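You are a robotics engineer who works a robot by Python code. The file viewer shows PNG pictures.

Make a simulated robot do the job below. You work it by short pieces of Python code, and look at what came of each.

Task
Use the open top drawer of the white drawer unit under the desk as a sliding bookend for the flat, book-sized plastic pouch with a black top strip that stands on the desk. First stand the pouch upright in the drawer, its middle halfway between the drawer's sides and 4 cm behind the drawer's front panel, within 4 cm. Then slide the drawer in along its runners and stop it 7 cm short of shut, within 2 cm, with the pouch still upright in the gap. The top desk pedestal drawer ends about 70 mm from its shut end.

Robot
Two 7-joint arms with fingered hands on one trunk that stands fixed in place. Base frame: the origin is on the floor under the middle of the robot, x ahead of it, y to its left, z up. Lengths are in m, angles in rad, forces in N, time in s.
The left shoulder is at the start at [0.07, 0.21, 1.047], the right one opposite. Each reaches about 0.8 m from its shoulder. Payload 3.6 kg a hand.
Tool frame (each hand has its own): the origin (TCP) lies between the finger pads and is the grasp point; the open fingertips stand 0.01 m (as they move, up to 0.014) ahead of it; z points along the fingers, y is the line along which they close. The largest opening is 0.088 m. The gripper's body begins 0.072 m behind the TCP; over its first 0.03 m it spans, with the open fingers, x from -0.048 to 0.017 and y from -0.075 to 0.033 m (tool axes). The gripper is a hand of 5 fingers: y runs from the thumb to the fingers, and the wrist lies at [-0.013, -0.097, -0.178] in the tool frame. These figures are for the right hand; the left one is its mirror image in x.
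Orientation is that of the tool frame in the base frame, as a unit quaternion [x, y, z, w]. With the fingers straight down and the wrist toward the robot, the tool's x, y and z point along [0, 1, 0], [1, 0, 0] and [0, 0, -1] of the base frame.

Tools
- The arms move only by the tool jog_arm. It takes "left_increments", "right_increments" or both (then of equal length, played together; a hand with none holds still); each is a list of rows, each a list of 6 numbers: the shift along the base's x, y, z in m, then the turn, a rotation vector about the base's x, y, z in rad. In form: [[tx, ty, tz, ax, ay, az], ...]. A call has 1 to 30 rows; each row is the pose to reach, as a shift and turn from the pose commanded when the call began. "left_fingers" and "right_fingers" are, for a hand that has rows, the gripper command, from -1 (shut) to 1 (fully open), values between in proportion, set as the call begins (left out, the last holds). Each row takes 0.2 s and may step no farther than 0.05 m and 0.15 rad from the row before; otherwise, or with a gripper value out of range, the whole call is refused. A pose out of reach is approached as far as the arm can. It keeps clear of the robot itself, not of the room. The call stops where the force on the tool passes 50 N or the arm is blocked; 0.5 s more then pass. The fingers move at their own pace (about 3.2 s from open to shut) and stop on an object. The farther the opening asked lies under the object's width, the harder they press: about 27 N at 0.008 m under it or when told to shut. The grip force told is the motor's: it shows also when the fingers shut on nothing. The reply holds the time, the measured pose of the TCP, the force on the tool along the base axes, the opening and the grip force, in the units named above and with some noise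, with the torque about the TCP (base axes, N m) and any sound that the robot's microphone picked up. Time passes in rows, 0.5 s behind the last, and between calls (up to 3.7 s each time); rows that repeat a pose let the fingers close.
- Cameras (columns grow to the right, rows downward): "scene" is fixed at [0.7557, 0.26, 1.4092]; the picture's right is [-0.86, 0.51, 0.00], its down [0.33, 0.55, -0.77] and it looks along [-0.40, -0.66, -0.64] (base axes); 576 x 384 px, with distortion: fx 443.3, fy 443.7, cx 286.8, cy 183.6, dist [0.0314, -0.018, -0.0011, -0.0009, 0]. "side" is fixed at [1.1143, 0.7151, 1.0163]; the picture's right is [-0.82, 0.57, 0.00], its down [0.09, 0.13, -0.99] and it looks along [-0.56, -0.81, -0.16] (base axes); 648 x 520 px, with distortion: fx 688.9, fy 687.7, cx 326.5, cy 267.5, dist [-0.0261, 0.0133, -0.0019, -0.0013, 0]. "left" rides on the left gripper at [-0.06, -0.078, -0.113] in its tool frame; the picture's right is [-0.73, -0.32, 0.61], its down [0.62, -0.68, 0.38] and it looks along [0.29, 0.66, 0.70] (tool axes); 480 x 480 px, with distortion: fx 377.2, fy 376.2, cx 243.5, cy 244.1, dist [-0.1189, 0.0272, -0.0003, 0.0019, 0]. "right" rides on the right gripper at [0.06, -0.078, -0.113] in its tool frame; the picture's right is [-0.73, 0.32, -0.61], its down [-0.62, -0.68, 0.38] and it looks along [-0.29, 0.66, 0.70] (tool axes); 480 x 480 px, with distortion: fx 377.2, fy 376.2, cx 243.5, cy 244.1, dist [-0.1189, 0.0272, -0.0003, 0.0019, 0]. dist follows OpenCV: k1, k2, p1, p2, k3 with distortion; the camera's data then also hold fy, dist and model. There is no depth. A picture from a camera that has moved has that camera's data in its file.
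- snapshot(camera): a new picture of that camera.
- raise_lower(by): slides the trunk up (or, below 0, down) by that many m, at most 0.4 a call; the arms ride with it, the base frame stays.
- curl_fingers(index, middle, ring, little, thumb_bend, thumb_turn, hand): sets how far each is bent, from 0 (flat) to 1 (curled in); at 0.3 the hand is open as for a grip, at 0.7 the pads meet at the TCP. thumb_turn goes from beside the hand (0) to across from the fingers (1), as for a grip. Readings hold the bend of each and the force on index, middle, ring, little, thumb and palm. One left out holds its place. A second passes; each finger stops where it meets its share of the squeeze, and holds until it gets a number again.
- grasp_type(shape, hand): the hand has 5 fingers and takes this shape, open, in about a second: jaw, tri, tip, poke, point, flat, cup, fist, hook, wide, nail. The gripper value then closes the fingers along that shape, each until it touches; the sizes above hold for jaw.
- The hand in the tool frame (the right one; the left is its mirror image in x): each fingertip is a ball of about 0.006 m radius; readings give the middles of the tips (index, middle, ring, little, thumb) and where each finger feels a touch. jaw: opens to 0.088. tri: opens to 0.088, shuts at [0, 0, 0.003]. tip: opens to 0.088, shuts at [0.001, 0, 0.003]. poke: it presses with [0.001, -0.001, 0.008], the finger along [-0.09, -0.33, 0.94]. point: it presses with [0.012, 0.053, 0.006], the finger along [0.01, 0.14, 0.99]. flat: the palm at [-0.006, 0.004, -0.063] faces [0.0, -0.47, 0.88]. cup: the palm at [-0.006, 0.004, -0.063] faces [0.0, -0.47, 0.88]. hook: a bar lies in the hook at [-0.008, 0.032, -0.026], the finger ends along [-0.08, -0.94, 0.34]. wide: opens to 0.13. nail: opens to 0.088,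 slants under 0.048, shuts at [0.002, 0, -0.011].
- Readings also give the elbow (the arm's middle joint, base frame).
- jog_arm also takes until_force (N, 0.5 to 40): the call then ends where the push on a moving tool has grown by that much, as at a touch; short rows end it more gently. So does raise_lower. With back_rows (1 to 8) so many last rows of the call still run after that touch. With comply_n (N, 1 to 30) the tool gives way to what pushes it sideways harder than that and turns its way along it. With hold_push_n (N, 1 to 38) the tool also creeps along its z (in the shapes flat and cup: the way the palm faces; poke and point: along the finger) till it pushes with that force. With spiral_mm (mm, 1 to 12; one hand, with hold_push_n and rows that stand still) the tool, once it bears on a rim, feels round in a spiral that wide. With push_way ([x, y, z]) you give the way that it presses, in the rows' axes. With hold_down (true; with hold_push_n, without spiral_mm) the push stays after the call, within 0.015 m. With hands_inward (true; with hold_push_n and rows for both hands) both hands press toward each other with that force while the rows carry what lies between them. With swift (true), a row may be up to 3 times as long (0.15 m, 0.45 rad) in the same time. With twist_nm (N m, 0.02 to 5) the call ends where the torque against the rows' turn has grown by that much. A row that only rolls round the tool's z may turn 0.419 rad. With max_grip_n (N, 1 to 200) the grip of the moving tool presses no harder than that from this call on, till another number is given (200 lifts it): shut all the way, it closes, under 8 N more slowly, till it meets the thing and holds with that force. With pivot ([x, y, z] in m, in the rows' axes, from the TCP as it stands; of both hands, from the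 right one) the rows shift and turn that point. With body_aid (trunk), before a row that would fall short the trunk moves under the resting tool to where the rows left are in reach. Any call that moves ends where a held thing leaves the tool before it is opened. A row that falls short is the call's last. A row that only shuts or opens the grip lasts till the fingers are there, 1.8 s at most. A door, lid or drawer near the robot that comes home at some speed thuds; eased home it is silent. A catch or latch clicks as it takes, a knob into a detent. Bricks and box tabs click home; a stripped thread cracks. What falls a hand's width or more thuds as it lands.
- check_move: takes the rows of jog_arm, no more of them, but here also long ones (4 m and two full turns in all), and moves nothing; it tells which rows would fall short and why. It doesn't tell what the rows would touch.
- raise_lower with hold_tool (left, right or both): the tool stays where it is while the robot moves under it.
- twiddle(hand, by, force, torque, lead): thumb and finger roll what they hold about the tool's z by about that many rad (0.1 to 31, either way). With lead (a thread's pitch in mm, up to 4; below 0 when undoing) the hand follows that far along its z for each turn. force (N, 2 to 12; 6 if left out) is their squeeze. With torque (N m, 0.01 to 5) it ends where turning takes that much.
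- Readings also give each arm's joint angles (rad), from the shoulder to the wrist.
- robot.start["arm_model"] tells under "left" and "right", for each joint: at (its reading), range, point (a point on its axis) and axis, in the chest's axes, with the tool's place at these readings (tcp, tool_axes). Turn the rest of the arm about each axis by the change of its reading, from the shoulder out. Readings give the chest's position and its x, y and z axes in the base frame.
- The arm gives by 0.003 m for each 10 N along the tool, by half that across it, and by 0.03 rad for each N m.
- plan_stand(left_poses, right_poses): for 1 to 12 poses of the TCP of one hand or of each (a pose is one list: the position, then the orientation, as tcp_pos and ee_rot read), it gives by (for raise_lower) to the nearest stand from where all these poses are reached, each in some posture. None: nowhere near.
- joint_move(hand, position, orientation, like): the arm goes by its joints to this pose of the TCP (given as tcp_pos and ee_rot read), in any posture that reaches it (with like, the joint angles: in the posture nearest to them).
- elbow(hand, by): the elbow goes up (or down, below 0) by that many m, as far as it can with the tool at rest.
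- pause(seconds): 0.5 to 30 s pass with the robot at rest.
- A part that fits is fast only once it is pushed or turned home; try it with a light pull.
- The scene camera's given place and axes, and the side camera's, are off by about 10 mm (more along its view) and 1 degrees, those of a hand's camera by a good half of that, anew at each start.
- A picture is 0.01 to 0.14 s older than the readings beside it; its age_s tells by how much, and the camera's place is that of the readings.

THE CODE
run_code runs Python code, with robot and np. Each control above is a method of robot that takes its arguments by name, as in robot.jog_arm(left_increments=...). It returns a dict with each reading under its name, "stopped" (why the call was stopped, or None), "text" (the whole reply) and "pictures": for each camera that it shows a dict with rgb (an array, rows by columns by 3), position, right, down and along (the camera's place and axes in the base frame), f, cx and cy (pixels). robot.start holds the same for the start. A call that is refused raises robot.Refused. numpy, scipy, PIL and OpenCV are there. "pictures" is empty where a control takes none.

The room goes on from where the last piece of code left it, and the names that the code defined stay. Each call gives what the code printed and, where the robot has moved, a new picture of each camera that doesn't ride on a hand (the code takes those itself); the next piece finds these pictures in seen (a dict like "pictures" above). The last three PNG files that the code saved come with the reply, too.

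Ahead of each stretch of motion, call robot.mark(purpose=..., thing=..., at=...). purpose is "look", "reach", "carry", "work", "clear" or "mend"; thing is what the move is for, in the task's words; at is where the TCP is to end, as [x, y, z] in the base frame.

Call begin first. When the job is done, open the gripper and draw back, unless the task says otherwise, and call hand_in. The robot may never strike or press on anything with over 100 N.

Request:
begin()

```text
The code runs in /workdir/runs/start0.
t: 0.0
left_tcp_pos: [0.5652, -0.0909, 1.0625]
left_ee_rot: [0.707, 0.707, 0.0, -0.001]
left_contact_force: [-0.6, 0.2, -0.5]
left_wrist_torque: [-0.02, -0.06, -0.01]
left_gripper_width: 0.088
left_finger_force: 0.0
left_shape: jaw
left_bend: [0.3, 0.3, 0.3, 0.3, 0.3, 0.97]
left_finger forces: [0.0, 0.1, 0.1, 0.0, 0.0, 0.1]
left_fingertips: [[-0.0047, 0.0496, 0.0019], [0.0089, 0.0495, 0.0026], [0.0232, 0.0497, 0.0003], [0.0363, 0.0479, -0.0157], [-0.0002, -0.0497, 0.001]]
left_joint angles: [2.114, 0.002, -1.703, 1.201, -1.62, 1.41, -1.93]
left_elbow: [0.3366, 0.1837, 1.2014]
right_tcp_pos: [0.3642, -0.4365, 1.0308]
right_ee_rot: [0.707, 0.707, -0.001, -0.002]
right_contact_force: [-0.1, 0.8, 0.0]
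right_wrist_torque: [-0.01, -0.03, -0.02]
right_gripper_width: 0.0878
right_finger_force: 0.0
right_shape: jaw
right_bend: [0.3, 0.3, 0.3, 0.3, 0.3, 0.97]
right_finger forces: [0.1, 0.0, 0.0, 0.1, 0.0, 0.1]
right_fingertips: [[0.005, 0.0484, 0.0026], [-0.0092, 0.05, 0.0025], [-0.0235, 0.0497, -0.0001], [-0.0359, 0.048, -0.0164], [0.0006, -0.0499, 0.0004]]
right_joint angles: [0.775, 2.164, -0.531, 2.101, 1.967, -0.995, 0.211]
right_elbow: [-0.0241, -0.4759, 1.1812]
trunk travel left (down, up): [-0.583, 0.357]
chest position: [0.0022, -0.0012, 1.0472]
chest axes: [[1.0, -0.0004, -0.002], [0.0004, 1.0, 0.0018], [0.002, -0.0018, 1.0]]
at 0 s; pictures: scene, side
```

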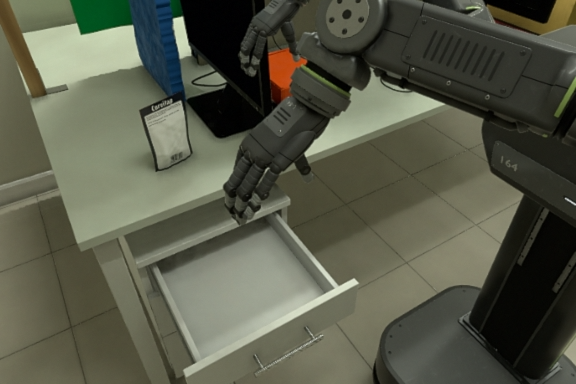

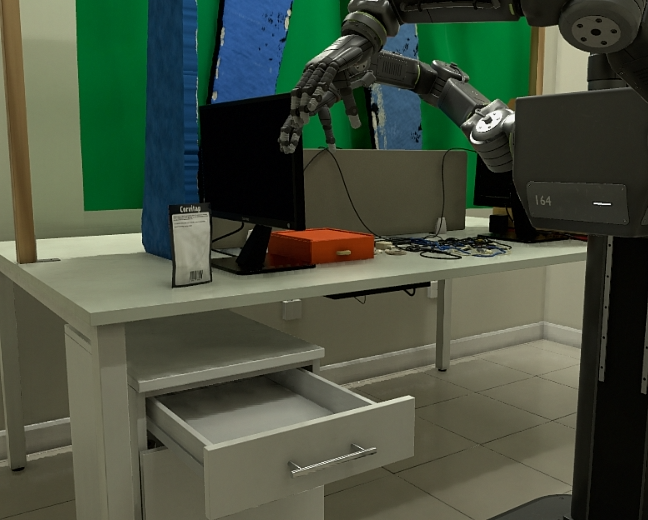

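```python
import cv2, json
from PIL import Image
print(robot.start.keys())
P0=robot.start['pictures']
for k,v in P0.items():
    print(k,{a:(b if a!='rgb' else b.shape) for a,b in v.items()})
print(json.dumps(robot.start['arm_model'],default=str))
def save(name,rgb,box=None,s=1):
    im=Image.fromarray(np.asarray(rgb).astype(np.uint8))
    if box: im=im.crop(box)
    if s!=1: im=im.resize((int(im.width*s),int(im.height*s)),Image.BICUBIC)
    im.save(name)
L0=robot.snapshot(camera='left'); R0=robot.snapshot(camera='right')
print(L0.keys())
L0=L0['pictures']['left']; R0=R0['pictures']['right']
for v in (L0,R0): print({a:(b if a!='rgb' else b.shape) for a,b in v.items()})
save('l.png',L0['rgb'],s=2);save('r.png',R0['rgb'],s=2)
save('sc.png',P0['scene']['rgb'],s=2.5)
```

```text
dict_keys(['stopped', 'text', 't', 'left_tcp_pos', 'left_ee_rot', 'left_contact_force', 'left_wrist_torque', 'left_gripper_width', 'left_finger_force', 'left_shape', 'left_bend', 'left_finger forces', 'left_fingertips', 'left_joint angles', 'left_elbow', 'right_tcp_pos', 'right_ee_rot', 'right_contact_force', 'right_wrist_torque', 'right_gripper_width', 'right_finger_force', 'right_shape', 'right_bend', 'right_finger forces', 'right_fingertips', 'right_joint angles', 'right_elbow', 'trunk travel left (down, up)', 'chest position', 'chest axes', 'pictures', 'arm_model'])
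scene {'position': array([0.7557, 0.26  , 1.4092]), 'right': array([-0.8575,  0.5145,  0.    ]), 'down': array([ 0.3288,  0.5479, -0.7692]), 'along': array([-0.3958, -0.6596, -0.639 ]), 'f': 443.3, 'cx': 286.8, 'cy': 183.6, 'fy': 443.7, 'dist': array([ 0.0314, -0.018 , -0.0011, -0.0009,  0.    ]), 'model': 'radial', 'age_s': 0.114, 'rgb': (384, 576, 3)}
right {'position': array([ 0.2887, -0.3768,  1.1453]), 'right': array([ 0.3258, -0.7272,  0.6043]), 'down': array([-0.6813, -0.6237, -0.3832]), 'along': array([ 0.6555, -0.2868, -0.6986]), 'f': 377.2, 'cx': 243.5, 'cy': 244.1, 'fy': 376.2, 'dist': array([-0.1189,  0.0272, -0.0003,  0.0019,  0.    ]), 'model': 'radial', 'age_s': 0.026, 'rgb': (480, 480, 3)}
left {'position': array([ 0.4867, -0.1521,  1.1753]), 'right': array([-0.3233, -0.7263, -0.6066]), 'down': array([-0.6824,  0.6231, -0.3822]), 'along': array([ 0.6556,  0.2904, -0.6971]), 'f': 377.2, 'cx': 243.5, 'cy': 244.1, 'fy': 376.2, 'dist': array([-0.1189,  0.0272, -0.0003,  0.0019,  0.    ]), 'model': 'radial', 'age_s': 0.046, 'rgb': (480, 480, 3)}
side {'position': array([1.1143, 0.7151, 1.0163]), 'right': array([-0.8222,  0.5692,  0.    ]), 'down': array([ 0.0911,  0.1316, -0.9871]), 'along': array([-0.5619, -0.8116, -0.16  ]), 'f': 688.9, 'cx': 326.5, 'cy': 267.5, 'fy': 687.7, 'dist': array([-0.0261,  0.0133, -0.0019, -0.0013,  0.    ]), 'model': 'radial', 'age_s': 0.106, 'rgb': (520, 648, 3)}
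{"left": {"at": [2.11447, 0.00157, -1.70274, 1.20061, -1.61984, 1.4104, -1.93051], "range": [[-1.15192, 2.96706], [-0.40143, 2.56563], [-2.56563, 2.56563], [0.03491, 2.51327], [-2.86234, 2.86234], [-1.41372, 1.41372], [-3.00197, 3.00197]], "point": [[0.0679, 0.1443, 0.0], [0.0679, 0.2122, -0.0001], [0.1466, 0.2124, 0.0477], [0.3322, 0.1841, 0.1559], [0.3895, 0.1086, 0.1791], [0.4636, -0.0743, 0.196], [0.4969, -0.0744, 0.1522]], "axis": [[0.0, -1.0, 0.0018], [-0.519, 0.0016, 0.8548], [-0.8548, -0.0025, -0.519], [0.5143, 0.13, -0.8477], [-0.3742, 0.9234, -0.0854], [0.7455, 0.3543, 0.5645], [-0.6042, 0.0018, 0.7969]], "slides": [false, false, false, false, false, false, false], "tcp": [0.561, -0.0873, 0.0185], "tool_axes": [[-0.0009, 1.0, -0.0029], [1.0, 0.0009, 0.0029], [0.0029, -0.0029, -1.0]]}, "right": {"at": [0.77493, 2.16403, -0.52988, 2.10207, 1.96751, -0.99554, 0.21084], "range": [[-1.15192, 2.96706], [-0.40143, 2.56563], [-2.56563, 2.56563], [0.03491, 2.51327], [-2.86234, 2.86234], [-1.41372, 1.41372], [-3.00197, 3.00197]], "point": [[0.0679, -0.1404, 0.0005], [0.0679, -0.2084, 0.0007], [0.0319, -0.2846, 0.0375], [-0.0258, -0.4707, 0.1323], [0.0693, -0.4792, 0.1527], [0.2638, -0.4443, 0.1649], [0.297, -0.4443, 0.121]], "axis": [[0.0, -1.0, 0.0018], [-0.7131, -0.0013, -0.7011], [-0.392, -0.8284, 0.4002], [-0.1412, 0.484, 0.8636], [0.9824, 0.1765, 0.0617], [0.1676, -0.9775, 0.1278], [0.6039, -0.0006, -0.797]], "slides": [false, false, false, false, false, false, false], "tcp": [0.3612, -0.4318, -0.0127], "tool_axes": [[-0.0009, 1.0, -0.0015], [1.0, 0.0009, 0.0026], [0.0026, -0.0015, -1.0]]}}
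dict_keys(['stopped', 'text', 'taken', 'pictures'])
{'position': array([ 0.4867, -0.1521,  1.1753]), 'right': array([-0.3233, -0.7263, -0.6066]), 'down': array([-0.6824,  0.6231, -0.3822]), 'along': array([ 0.6556,  0.2904, -0.6971]), 'f': 377.2, 'cx': 243.5, 'cy': 244.1, 'fy': 376.2, 'dist': array([-0.1189,  0.0272, -0.0003,  0.0019,  0.    ]), 'model': 'radial', 'age_s': 0.046, 'rgb': (480, 480, 3)}
{'position': array([ 0.2887, -0.3768,  1.1453]), 'right': array([ 0.3258, -0.7272,  0.6043]), 'down': array([-0.6813, -0.6237, -0.3832]), 'along': array([ 0.6555, -0.2868, -0.6986]), 'f': 377.2, 'cx': 243.5, 'cy': 244.1, 'fy': 376.2, 'dist': array([-0.1189,  0.0272, -0.0003,  0.0019,  0.    ]), 'model': 'radial', 'age_s': 0.026, 'rgb': (480, 480, 3)}
at 0 s; pictures: l.png, r.png, sc.png
```

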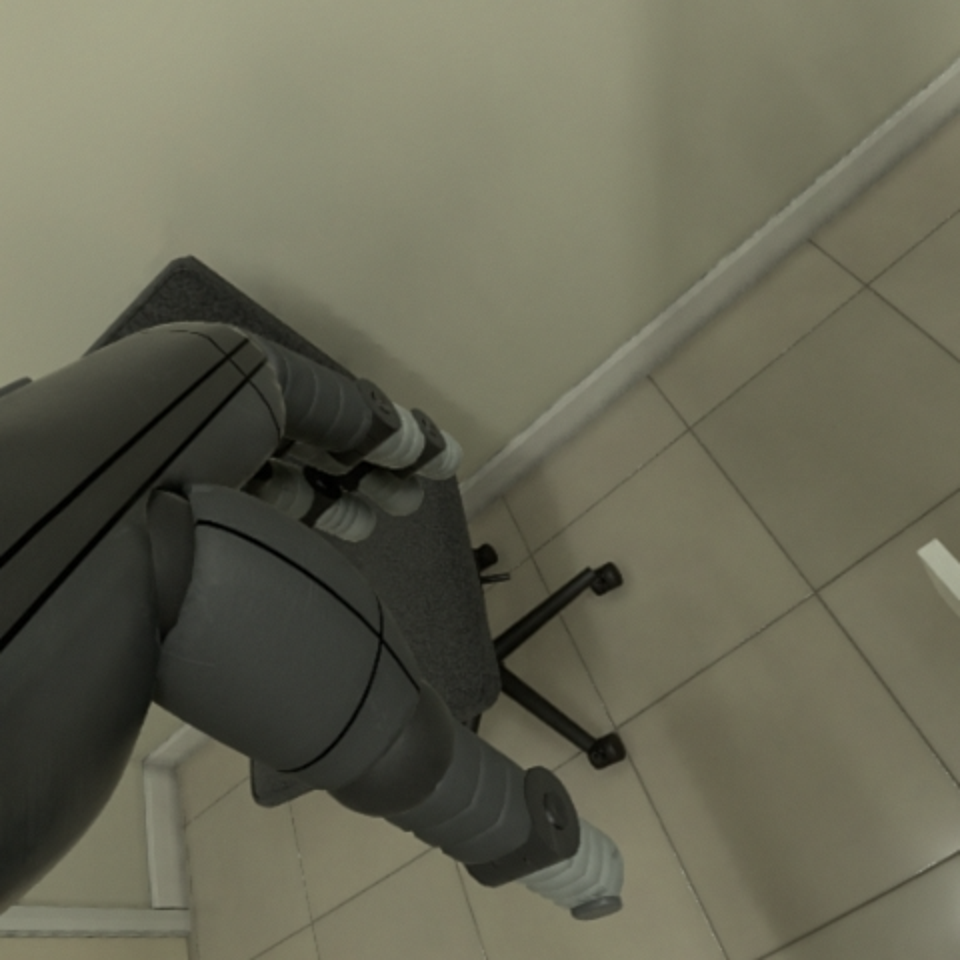

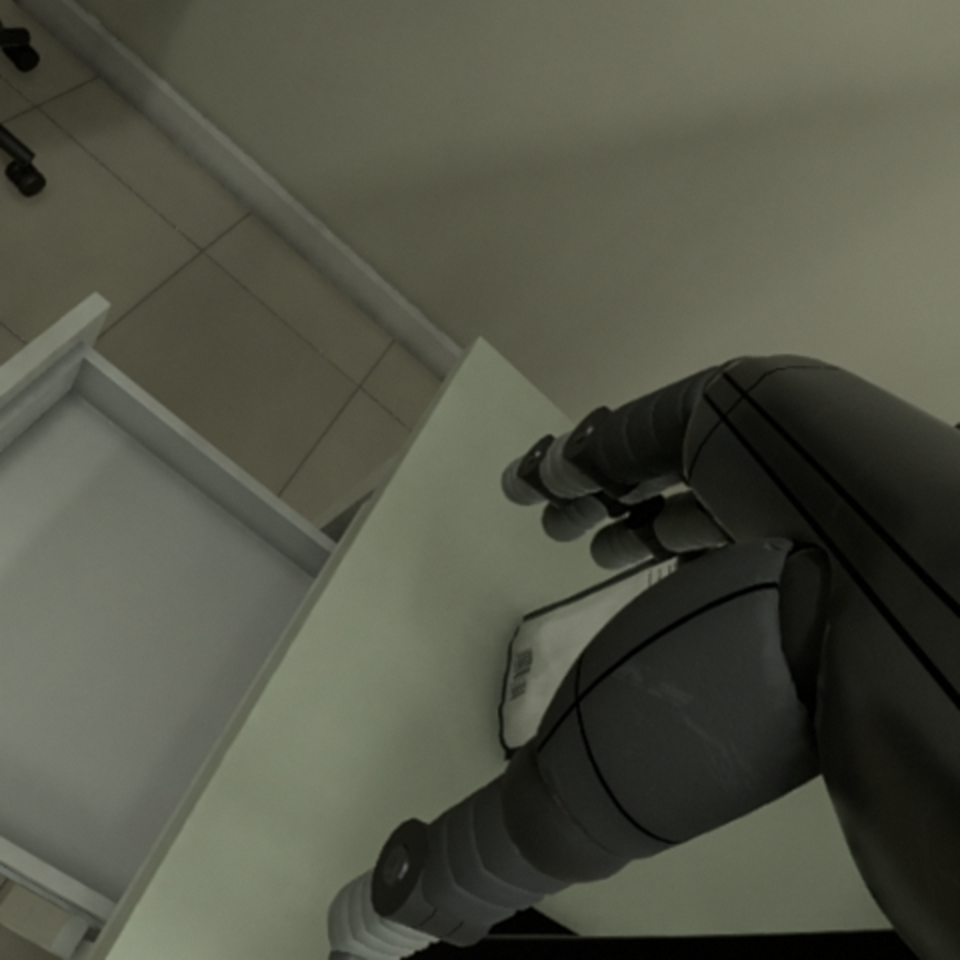

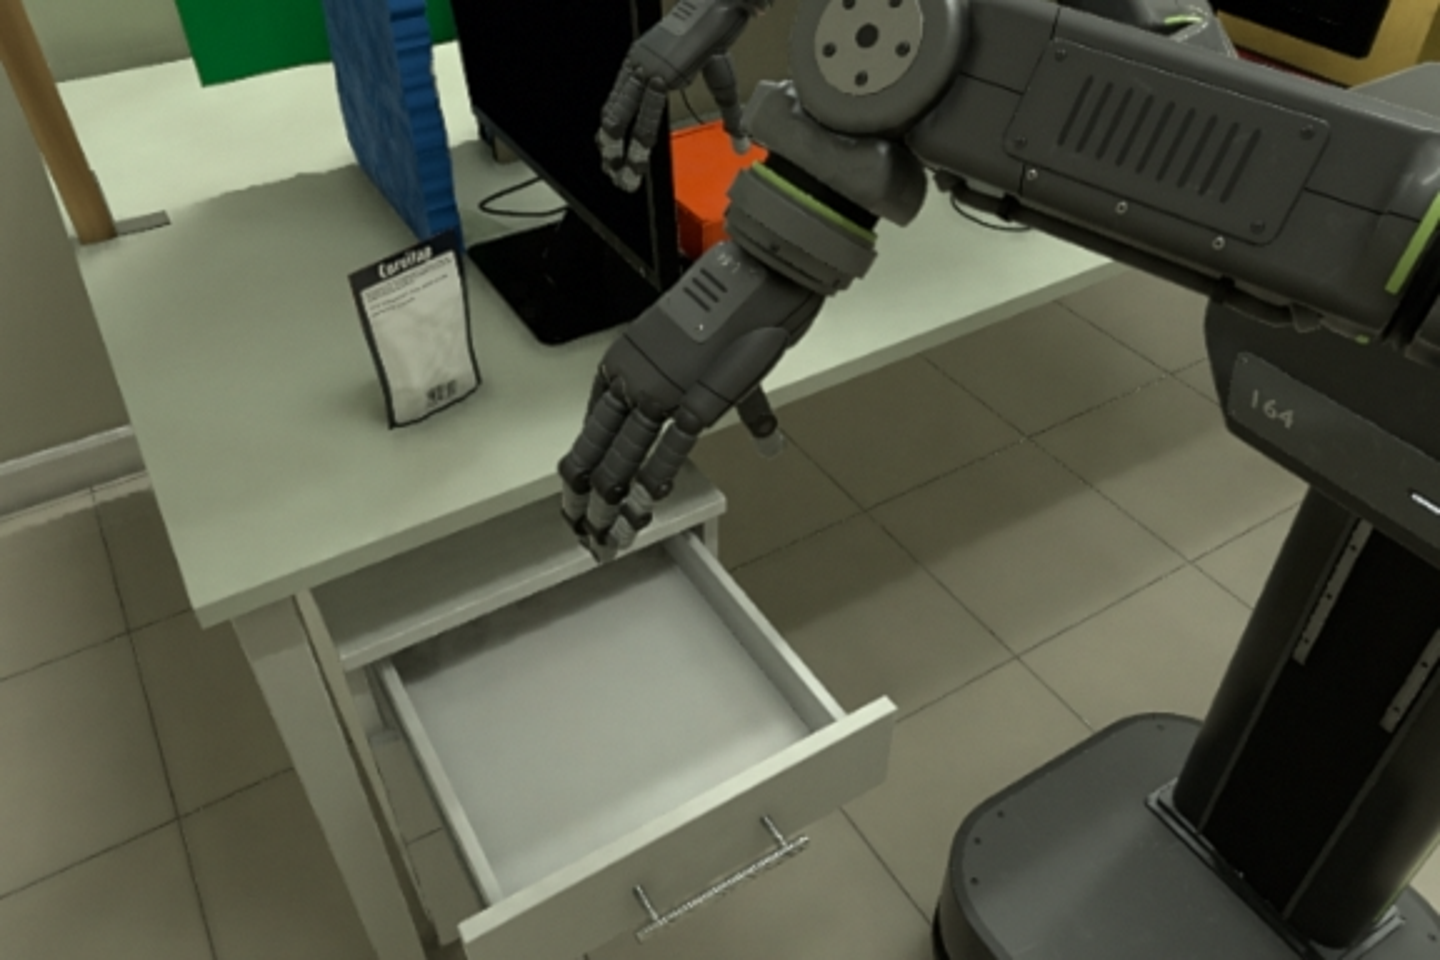

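```python
def avg(cam,n=6):
    ps=[robot.snapshot(camera=cam)['pictures'][cam] for _ in range(n)]
    p=dict(ps[-1]); p['rgb']=np.mean([q['rgb'].astype(float) for q in ps],0); return p
SC=avg('scene');SI=avg('side');RC=avg('right');LC=avg('left')
from PIL import ImageDraw
def zoom(name,p,box,s,pts=None,step=20,gain=1.0):
    im=Image.fromarray(np.clip(np.asarray(p['rgb'])*gain,0,255).astype(np.uint8)).crop(box)
    im=im.resize((int(im.width*s),int(im.height*s)),Image.BICUBIC)
    d=ImageDraw.Draw(im)
    for x in range((box[0]//step+1)*step,box[2],step):
        X=(x-box[0]+.5)*s; d.line([(X,0),(X,8)],fill=(255,255,0)); d.text((X+2,8),str(x),fill=(255,255,0))
    for y in range((box[1]//step+1)*step,box[3],step):
        Y=(y-box[1]+.5)*s; d.line([(0,Y),(8,Y)],fill=(255,255,0)); d.text((10,Y-4),str(y),fill=(255,255,0))
    if pts is not None:
        for (x,y) in pts:
            X=(x-box[0]+.5)*s;Y=(y-box[1]+.5)*s; d.ellipse([X-2,Y-2,X+2,Y+2],fill=(255,0,0))
    im.save(name)
zoom('a.png',SI,(60,290,440,520),4)
zoom('b.png',SI,(140,185,260,305),8)
zoom('c.png',SC,(110,75,230,195),8)
```

```text
at 0 s; pictures: a.png, b.png, c.png
```

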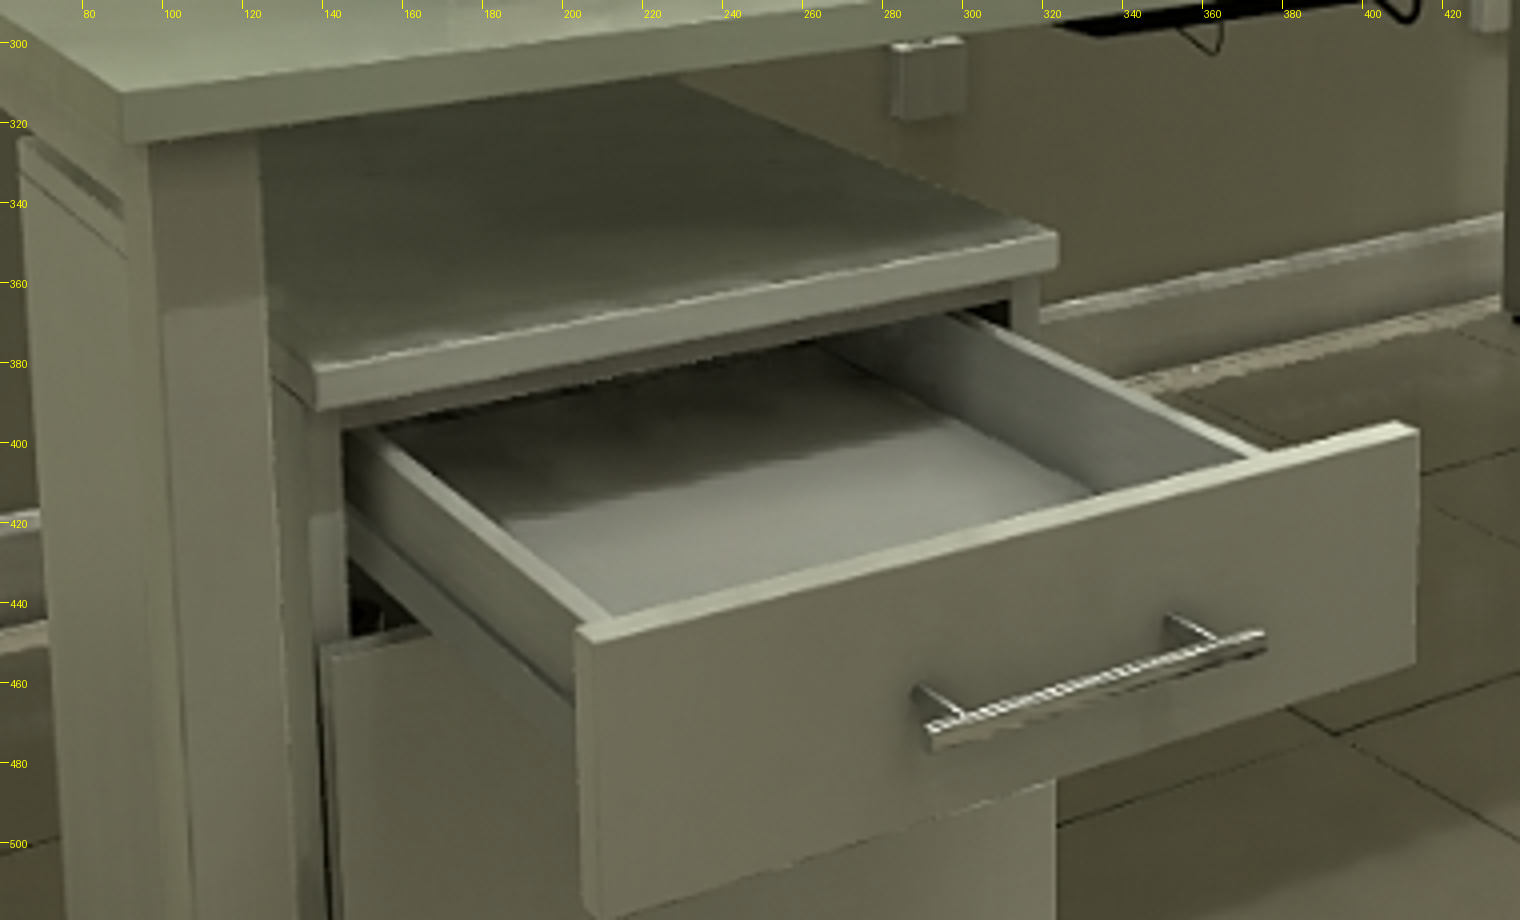

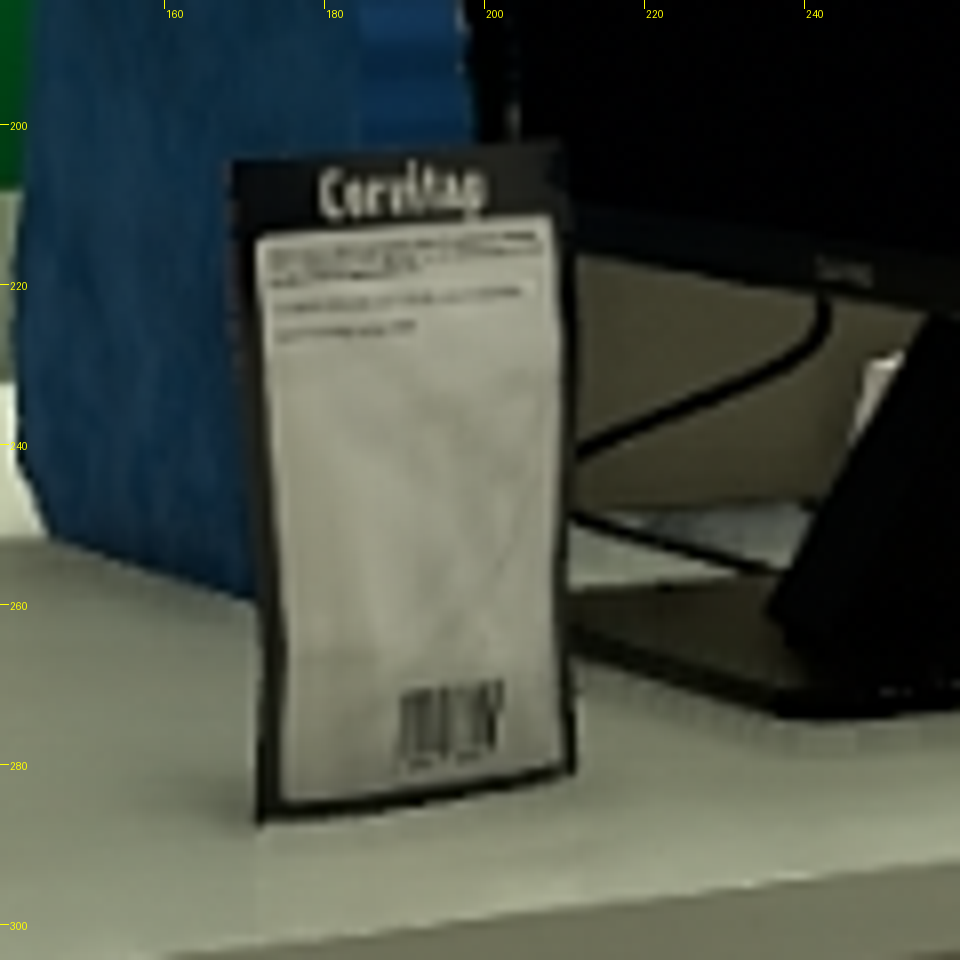

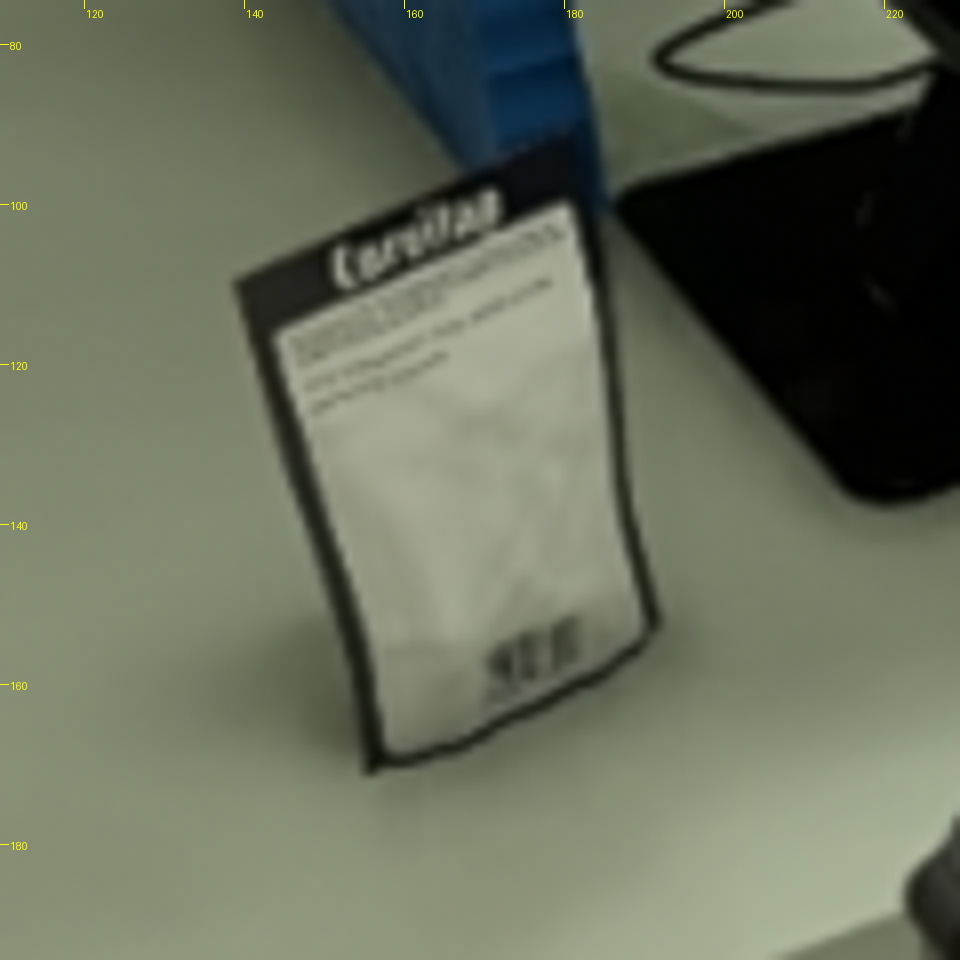

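```python
zoom('a.png',SC,(60,170,380,384),4.5)
zoom('b.png',RC,(0,120,280,480),3.5,gain=1.4)
zoom('c.png',RC,(220,220,380,400),6,gain=1.5)
```

```text
at 0 s; pictures: a.png, b.png, c.png
```

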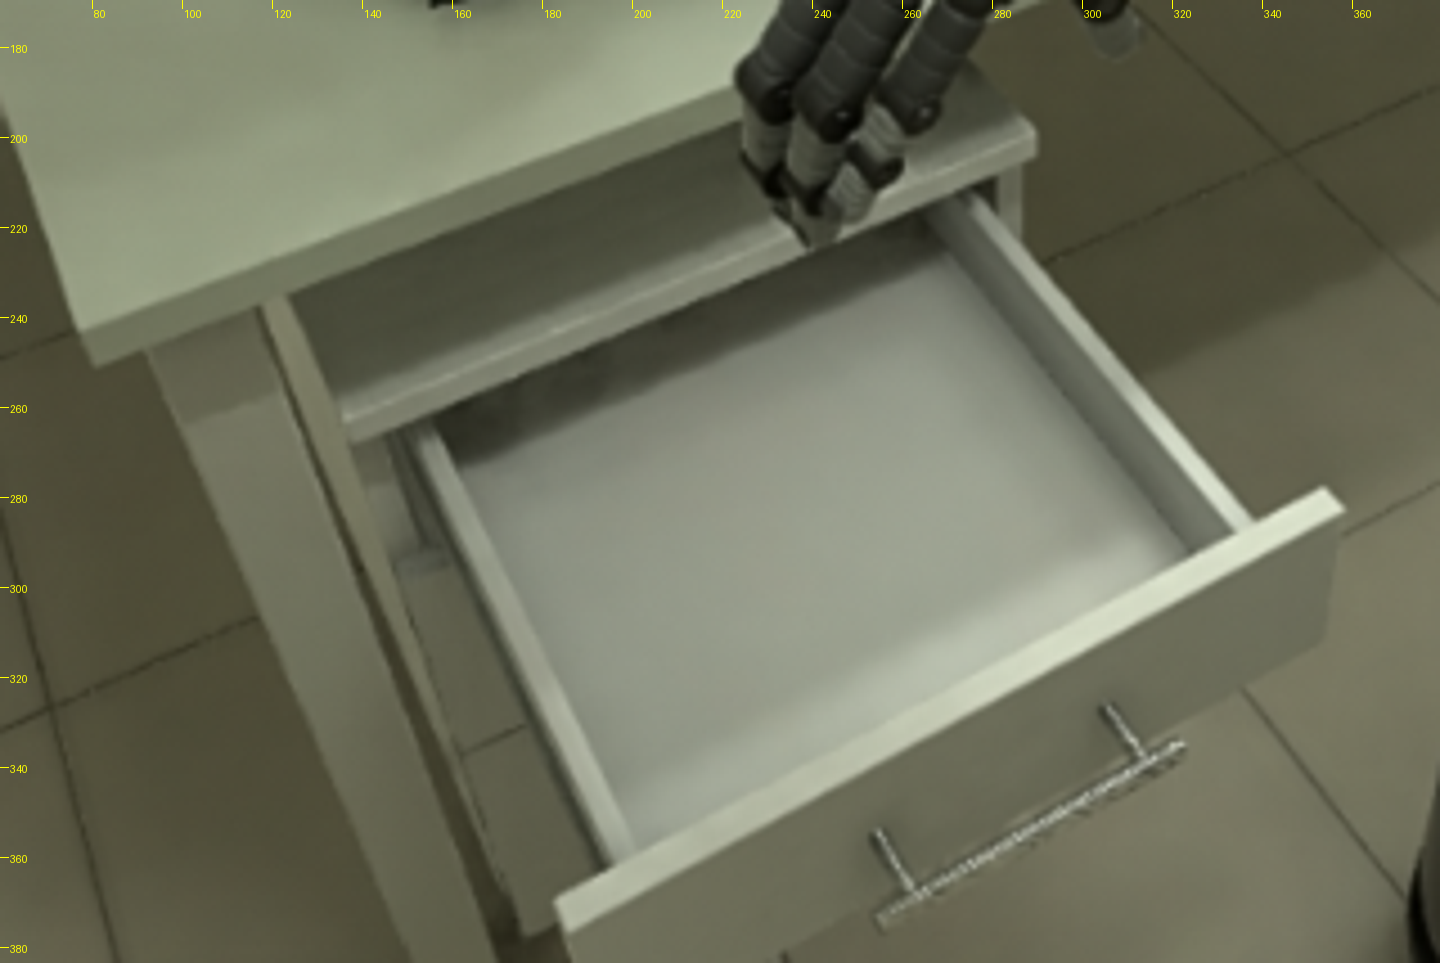

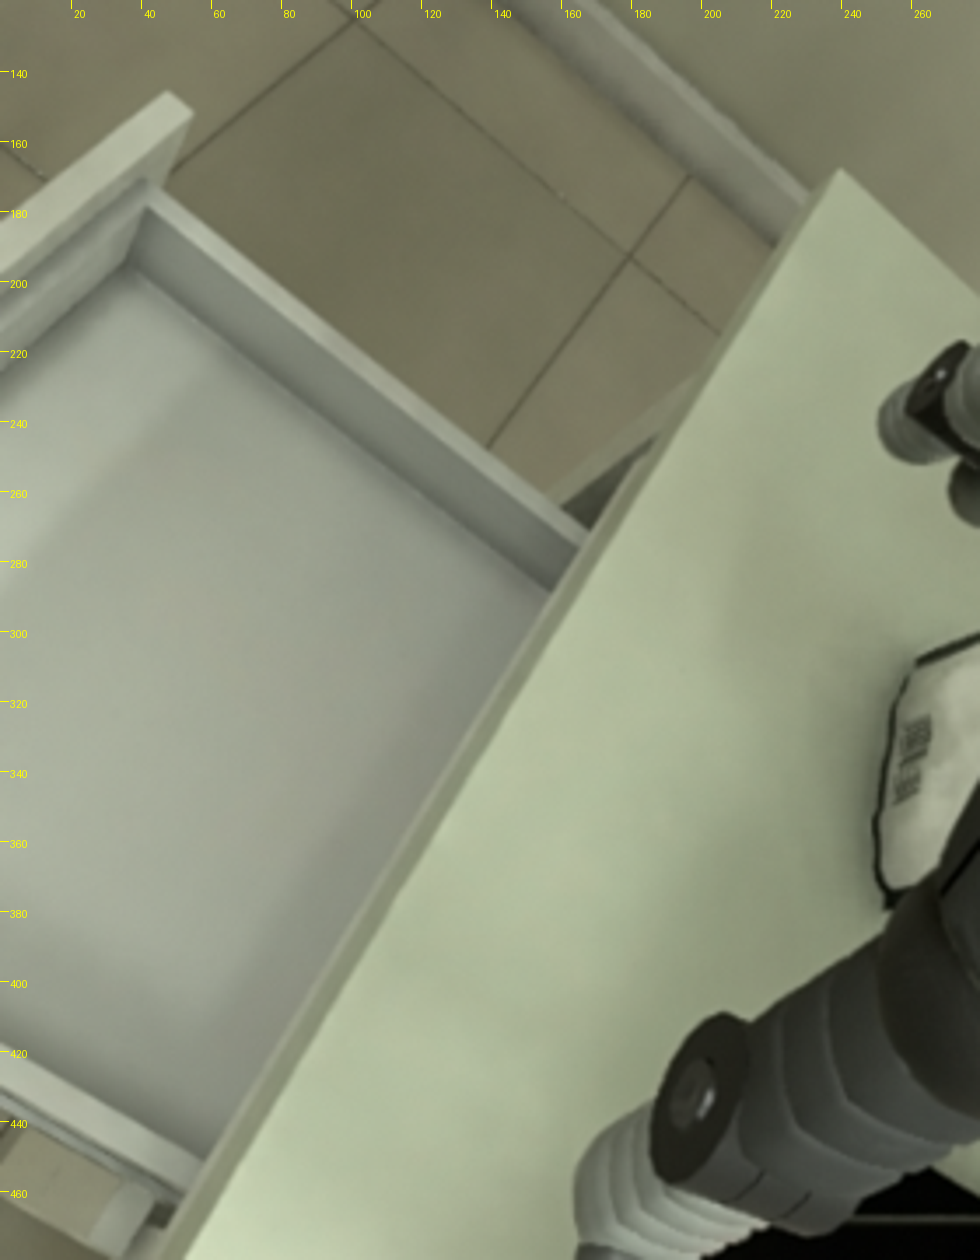

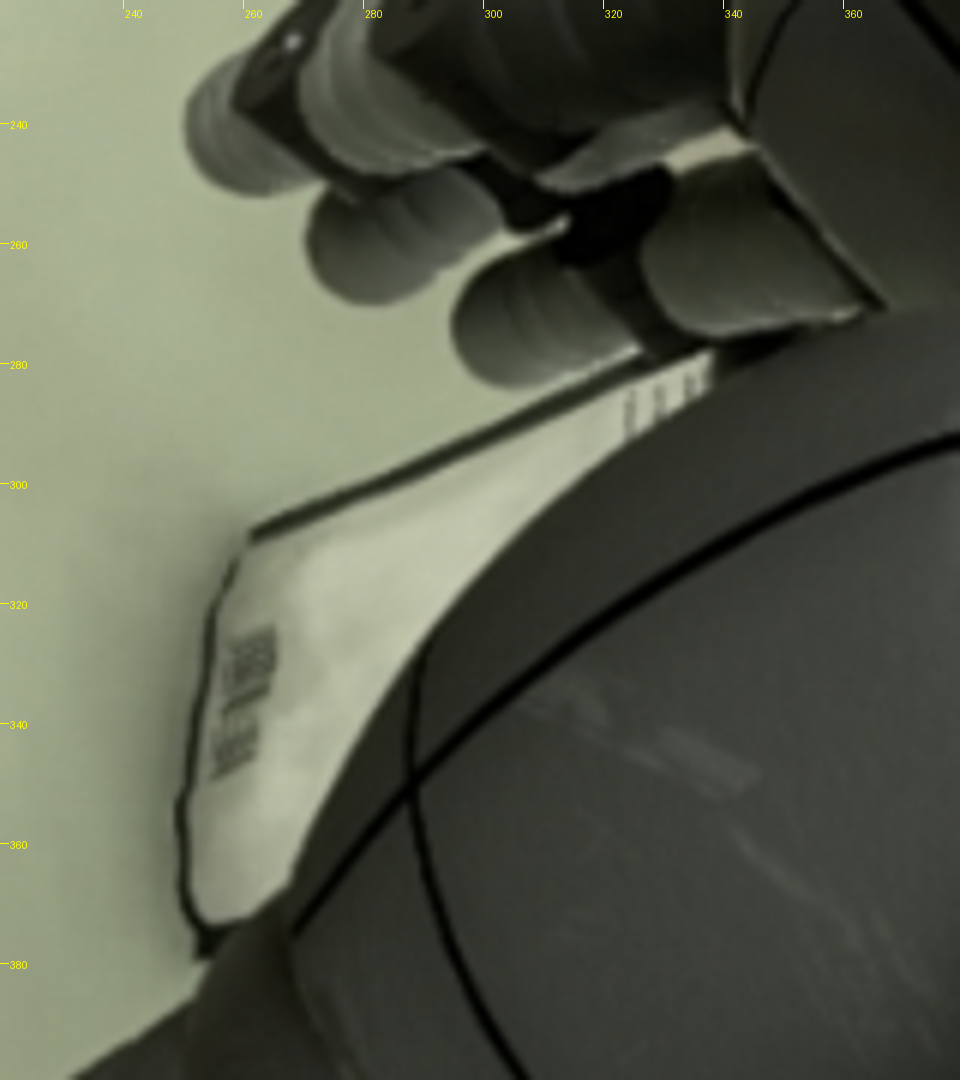

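```python
from scipy.spatial.transform import Rotation as Rot
from scipy.optimize import least_squares
np.set_printoptions(precision=4,suppress=True,linewidth=160)
def KD(p): return np.array([[p['f'],0,p['cx']],[0,p['fy'],p['cy']],[0,0,1.]]),np.array(p['dist'],float)
def RM(p):
    M=np.array([p['right'],p['down'],p['along']],float); u,s,vt=np.linalg.svd(M); return u@vt
def proj(p,X):
    X=np.atleast_2d(np.array(X,float)); K,D=KD(p)
    Xc=(X-p['position'])@RM(p).T
    return cv2.projectPoints(Xc,np.zeros(3),np.zeros(3),K,D)[0][:,0]
def ray(p,uv):
    K,D=KD(p); n=cv2.undistortPoints(np.array([[uv]],float),K,D)[0,0]
    d=RM(p).T@np.array([n[0],n[1],1]); return np.array(p['position'],float),d/np.linalg.norm(d)
def tri(obs):
    A=np.zeros((3,3));b=np.zeros(3)
    for p,uv in obs:
        o,d=ray(p,uv);M=np.eye(3)-np.outer(d,d);A+=M;b+=M@o
    return np.linalg.solve(A,b)
def onplane(p,uv,ax,val):
    o,d=ray(p,uv); return o+d*(val-o[ax])/d[ax]
def Z(b,s): return lambda X,Y:(b[0]+X/s-.5,b[1]+Y/s-.5)
si=Z((60,290),4);sc=Z((60,170),4.5);rc=Z((0,120),3.5);sip=Z((140,185),8);scp=Z((110,75),8);rcp=Z((220,220),6)
OBS={
'deskT':dict(si=si(122,93),sc=sc(79,333),rc=rc(840,168)),
'deskB':dict(si=si(125,144),sc=sc(97,367)),
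'pedPT':dict(si=si(316,367),sc=sc(343,417)),
'pedPB':dict(si=si(318,410),sc=sc(353,443)),
'pedMT':dict(si=si(1058,232),sc=sc(1036,131)),
'pedMB':dict(si=si(1058,267),sc=sc(1036,155)),
'fPo':dict(si=si(592,641),sc=sc(567,932),rc=rc(167,90)),
'fPi':dict(si=si(576,627),sc=sc(554,900),rc=rc(194,112)),
'fMo':dict(si=si(1418,431),sc=sc(1345,510)),
'fMi':dict(si=si(1399,421),sc=sc(1325,486)),
'fMb':dict(si=si(1416,662),sc=sc(1322,642)),
'hP':dict(si=si(930,738),sc=sc(879,922)),
'hM':dict(si=si(1265,640),sc=sc(1185,745)),
'postP':dict(si=si(917,690),sc=sc(877,832)),
'postM':dict(si=si(1170,620),sc=sc(1106,706)),
'pTL':dict(si=sip(230,160),sc=scp(234,285)),
'pTR':dict(si=sip(564,142),sc=scp(570,130)),
'pBL':dict(si=sip(257,826),sc=scp(365,775)),
'pBR':dict(si=sip(577,773),sc=scp(661,627),rc=rcp(197,960)),
'wTL':dict(si=sip(257,240),sc=scp(274,333),rc=rcp(712,352)),
'wTR':dict(si=sip(551,214),sc=scp(568,201)),
'bar':dict(si=sip(452,722),sc=scp(535,655),rc=rcp(245,702)),
}
CAM=dict(si=SI,sc=SC,rc=RC,lc=LC)
for k,o in OBS.items():
    X=tri([(CAM[c],uv) for c,uv in o.items()])
    print(k,X,[np.round(proj(CAM[c],X)[0]-uv,1) for c,uv in o.items()])
s0=robot.start
def tips(r,h):
    R=Rot.from_quat(r[h+'_ee_rot']).as_matrix(); return np.array(r[h+'_tcp_pos'])+np.array(r[h+'_fingertips'])@R.T
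T=np.vstack([tips(s0,'left'),tips(s0,'right')])
zoom('a.png',SC,(200,20,340,240),5,pts=proj(SC,T),gain=1.5)
zoom('b.png',SI,(260,60,380,170),8,pts=proj(SI,T),gain=1.5)
zoom('c.png',LC,(400,230,480,330),8)
print(proj(SC,T),proj(SI,T))
```

```text
deskT [ 0.7945 -0.4733  0.7482] [array([-3. ,  0.3]), array([ 3.9, -0.1]), array([ 1.1, -1.2])]
deskB [ 0.7954 -0.4688  0.729 ] [array([-2.9, -1. ]), array([2.8, 0.4])]
pedPT [ 0.7028 -0.507   0.5998] [array([-2.5, -0.7]), array([2.1, 0.3])]
pedPB [ 0.7023 -0.5075  0.5783] [array([-2.3, -0.6]), array([1.9, 0.3])]
pedMT [ 0.2725 -0.5197  0.5925] [array([-2.3, -0.2]), array([1.8, 0.2])]
pedMB [ 0.272  -0.5203  0.5719] [array([-2.3, -0.2]), array([1.8, 0.2])]
fPo [ 0.7022 -0.2029  0.5732] [array([-1.6,  0.3]), array([ 1.6, -0.3]), array([ 0.2, -0.4])]
fPi [ 0.7019 -0.2192  0.5732] [array([-1.9,  0.1]), array([ 1.6, -0.3]), array([-0. , -0.3])]
fMo [ 0.2759 -0.2101  0.5676] [array([-1.1,  0. ]), array([0.9, 0.1])]
fMi [ 0.2741 -0.2274  0.5671] [array([-1.7,  0. ]), array([1.4, 0.1])]
fMb [ 0.2764 -0.209   0.4521] [array([-1.8,  0. ]), array([1.4, 0.2])]
hP [ 0.5748 -0.1653  0.5141] [array([-1.6, -0.2]), array([1.2, 0.1])]
hM [ 0.401  -0.1687  0.5101] [array([-1.5, -0. ]), array([1.2, 0.1])]
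postP [ 0.5556 -0.2053  0.5141] [array([-1.1, -0.1]), array([0.9, 0.1])]
postM [ 0.4237 -0.2069  0.5114] [array([-1.3, -0.1]), array([1. , 0.1])]
pTL [ 0.5937 -0.6061  0.9229] [array([-3.5, -1.4]), array([3.6, 1. ])]
pTR [ 0.4851 -0.6454  0.9211] [array([-3.7, -1.2]), array([3.7, 1. ])]
pBL [ 0.5893 -0.6157  0.7502] [array([-3.4, -1.1]), array([3.1, 0.6])]
pBR [ 0.4881 -0.6345  0.7515] [array([-2.3, -1.3]), array([2.8, 2. ]), array([2.4, 0.3])]
wTL [ 0.5844 -0.6087  0.8996] [array([-2.5, -0.1]), array([4.7, 2.7]), array([ 6.3, -1.9])]
wTR [ 0.4908 -0.6414  0.9021] [array([-3.5, -1.1]), array([3.4, 0.9])]
bar [ 0.5344 -0.6105  0.7733] [array([-2.3, -1.3]), array([3., 2.]), array([2.5, 0.1])]
[[233.0747 206.9923]
 [238.4021 214.3724]
 [243.7805 220.5559]
 [249.8419 216.6037]
 [307.2547 180.4106]
 [254.021   77.9033]
 [249.7814  75.1187]
 [246.4037  70.9197]
 [243.6937  60.2512]
 [297.1475  64.0542]] [[288.9203 122.9147]
 [294.3313 123.0402]
 [299.9459 120.8264]
 [306.4235 107.9138]
 [349.8665 123.9494]
 [287.0456 149.8119]
 [282.5038 149.822 ]
 [278.826  148.5368]
 [276.2036 140.1998]
 [327.7653 148.7687]]
at 0 s; pictures: a.png, b.png, c.png
```

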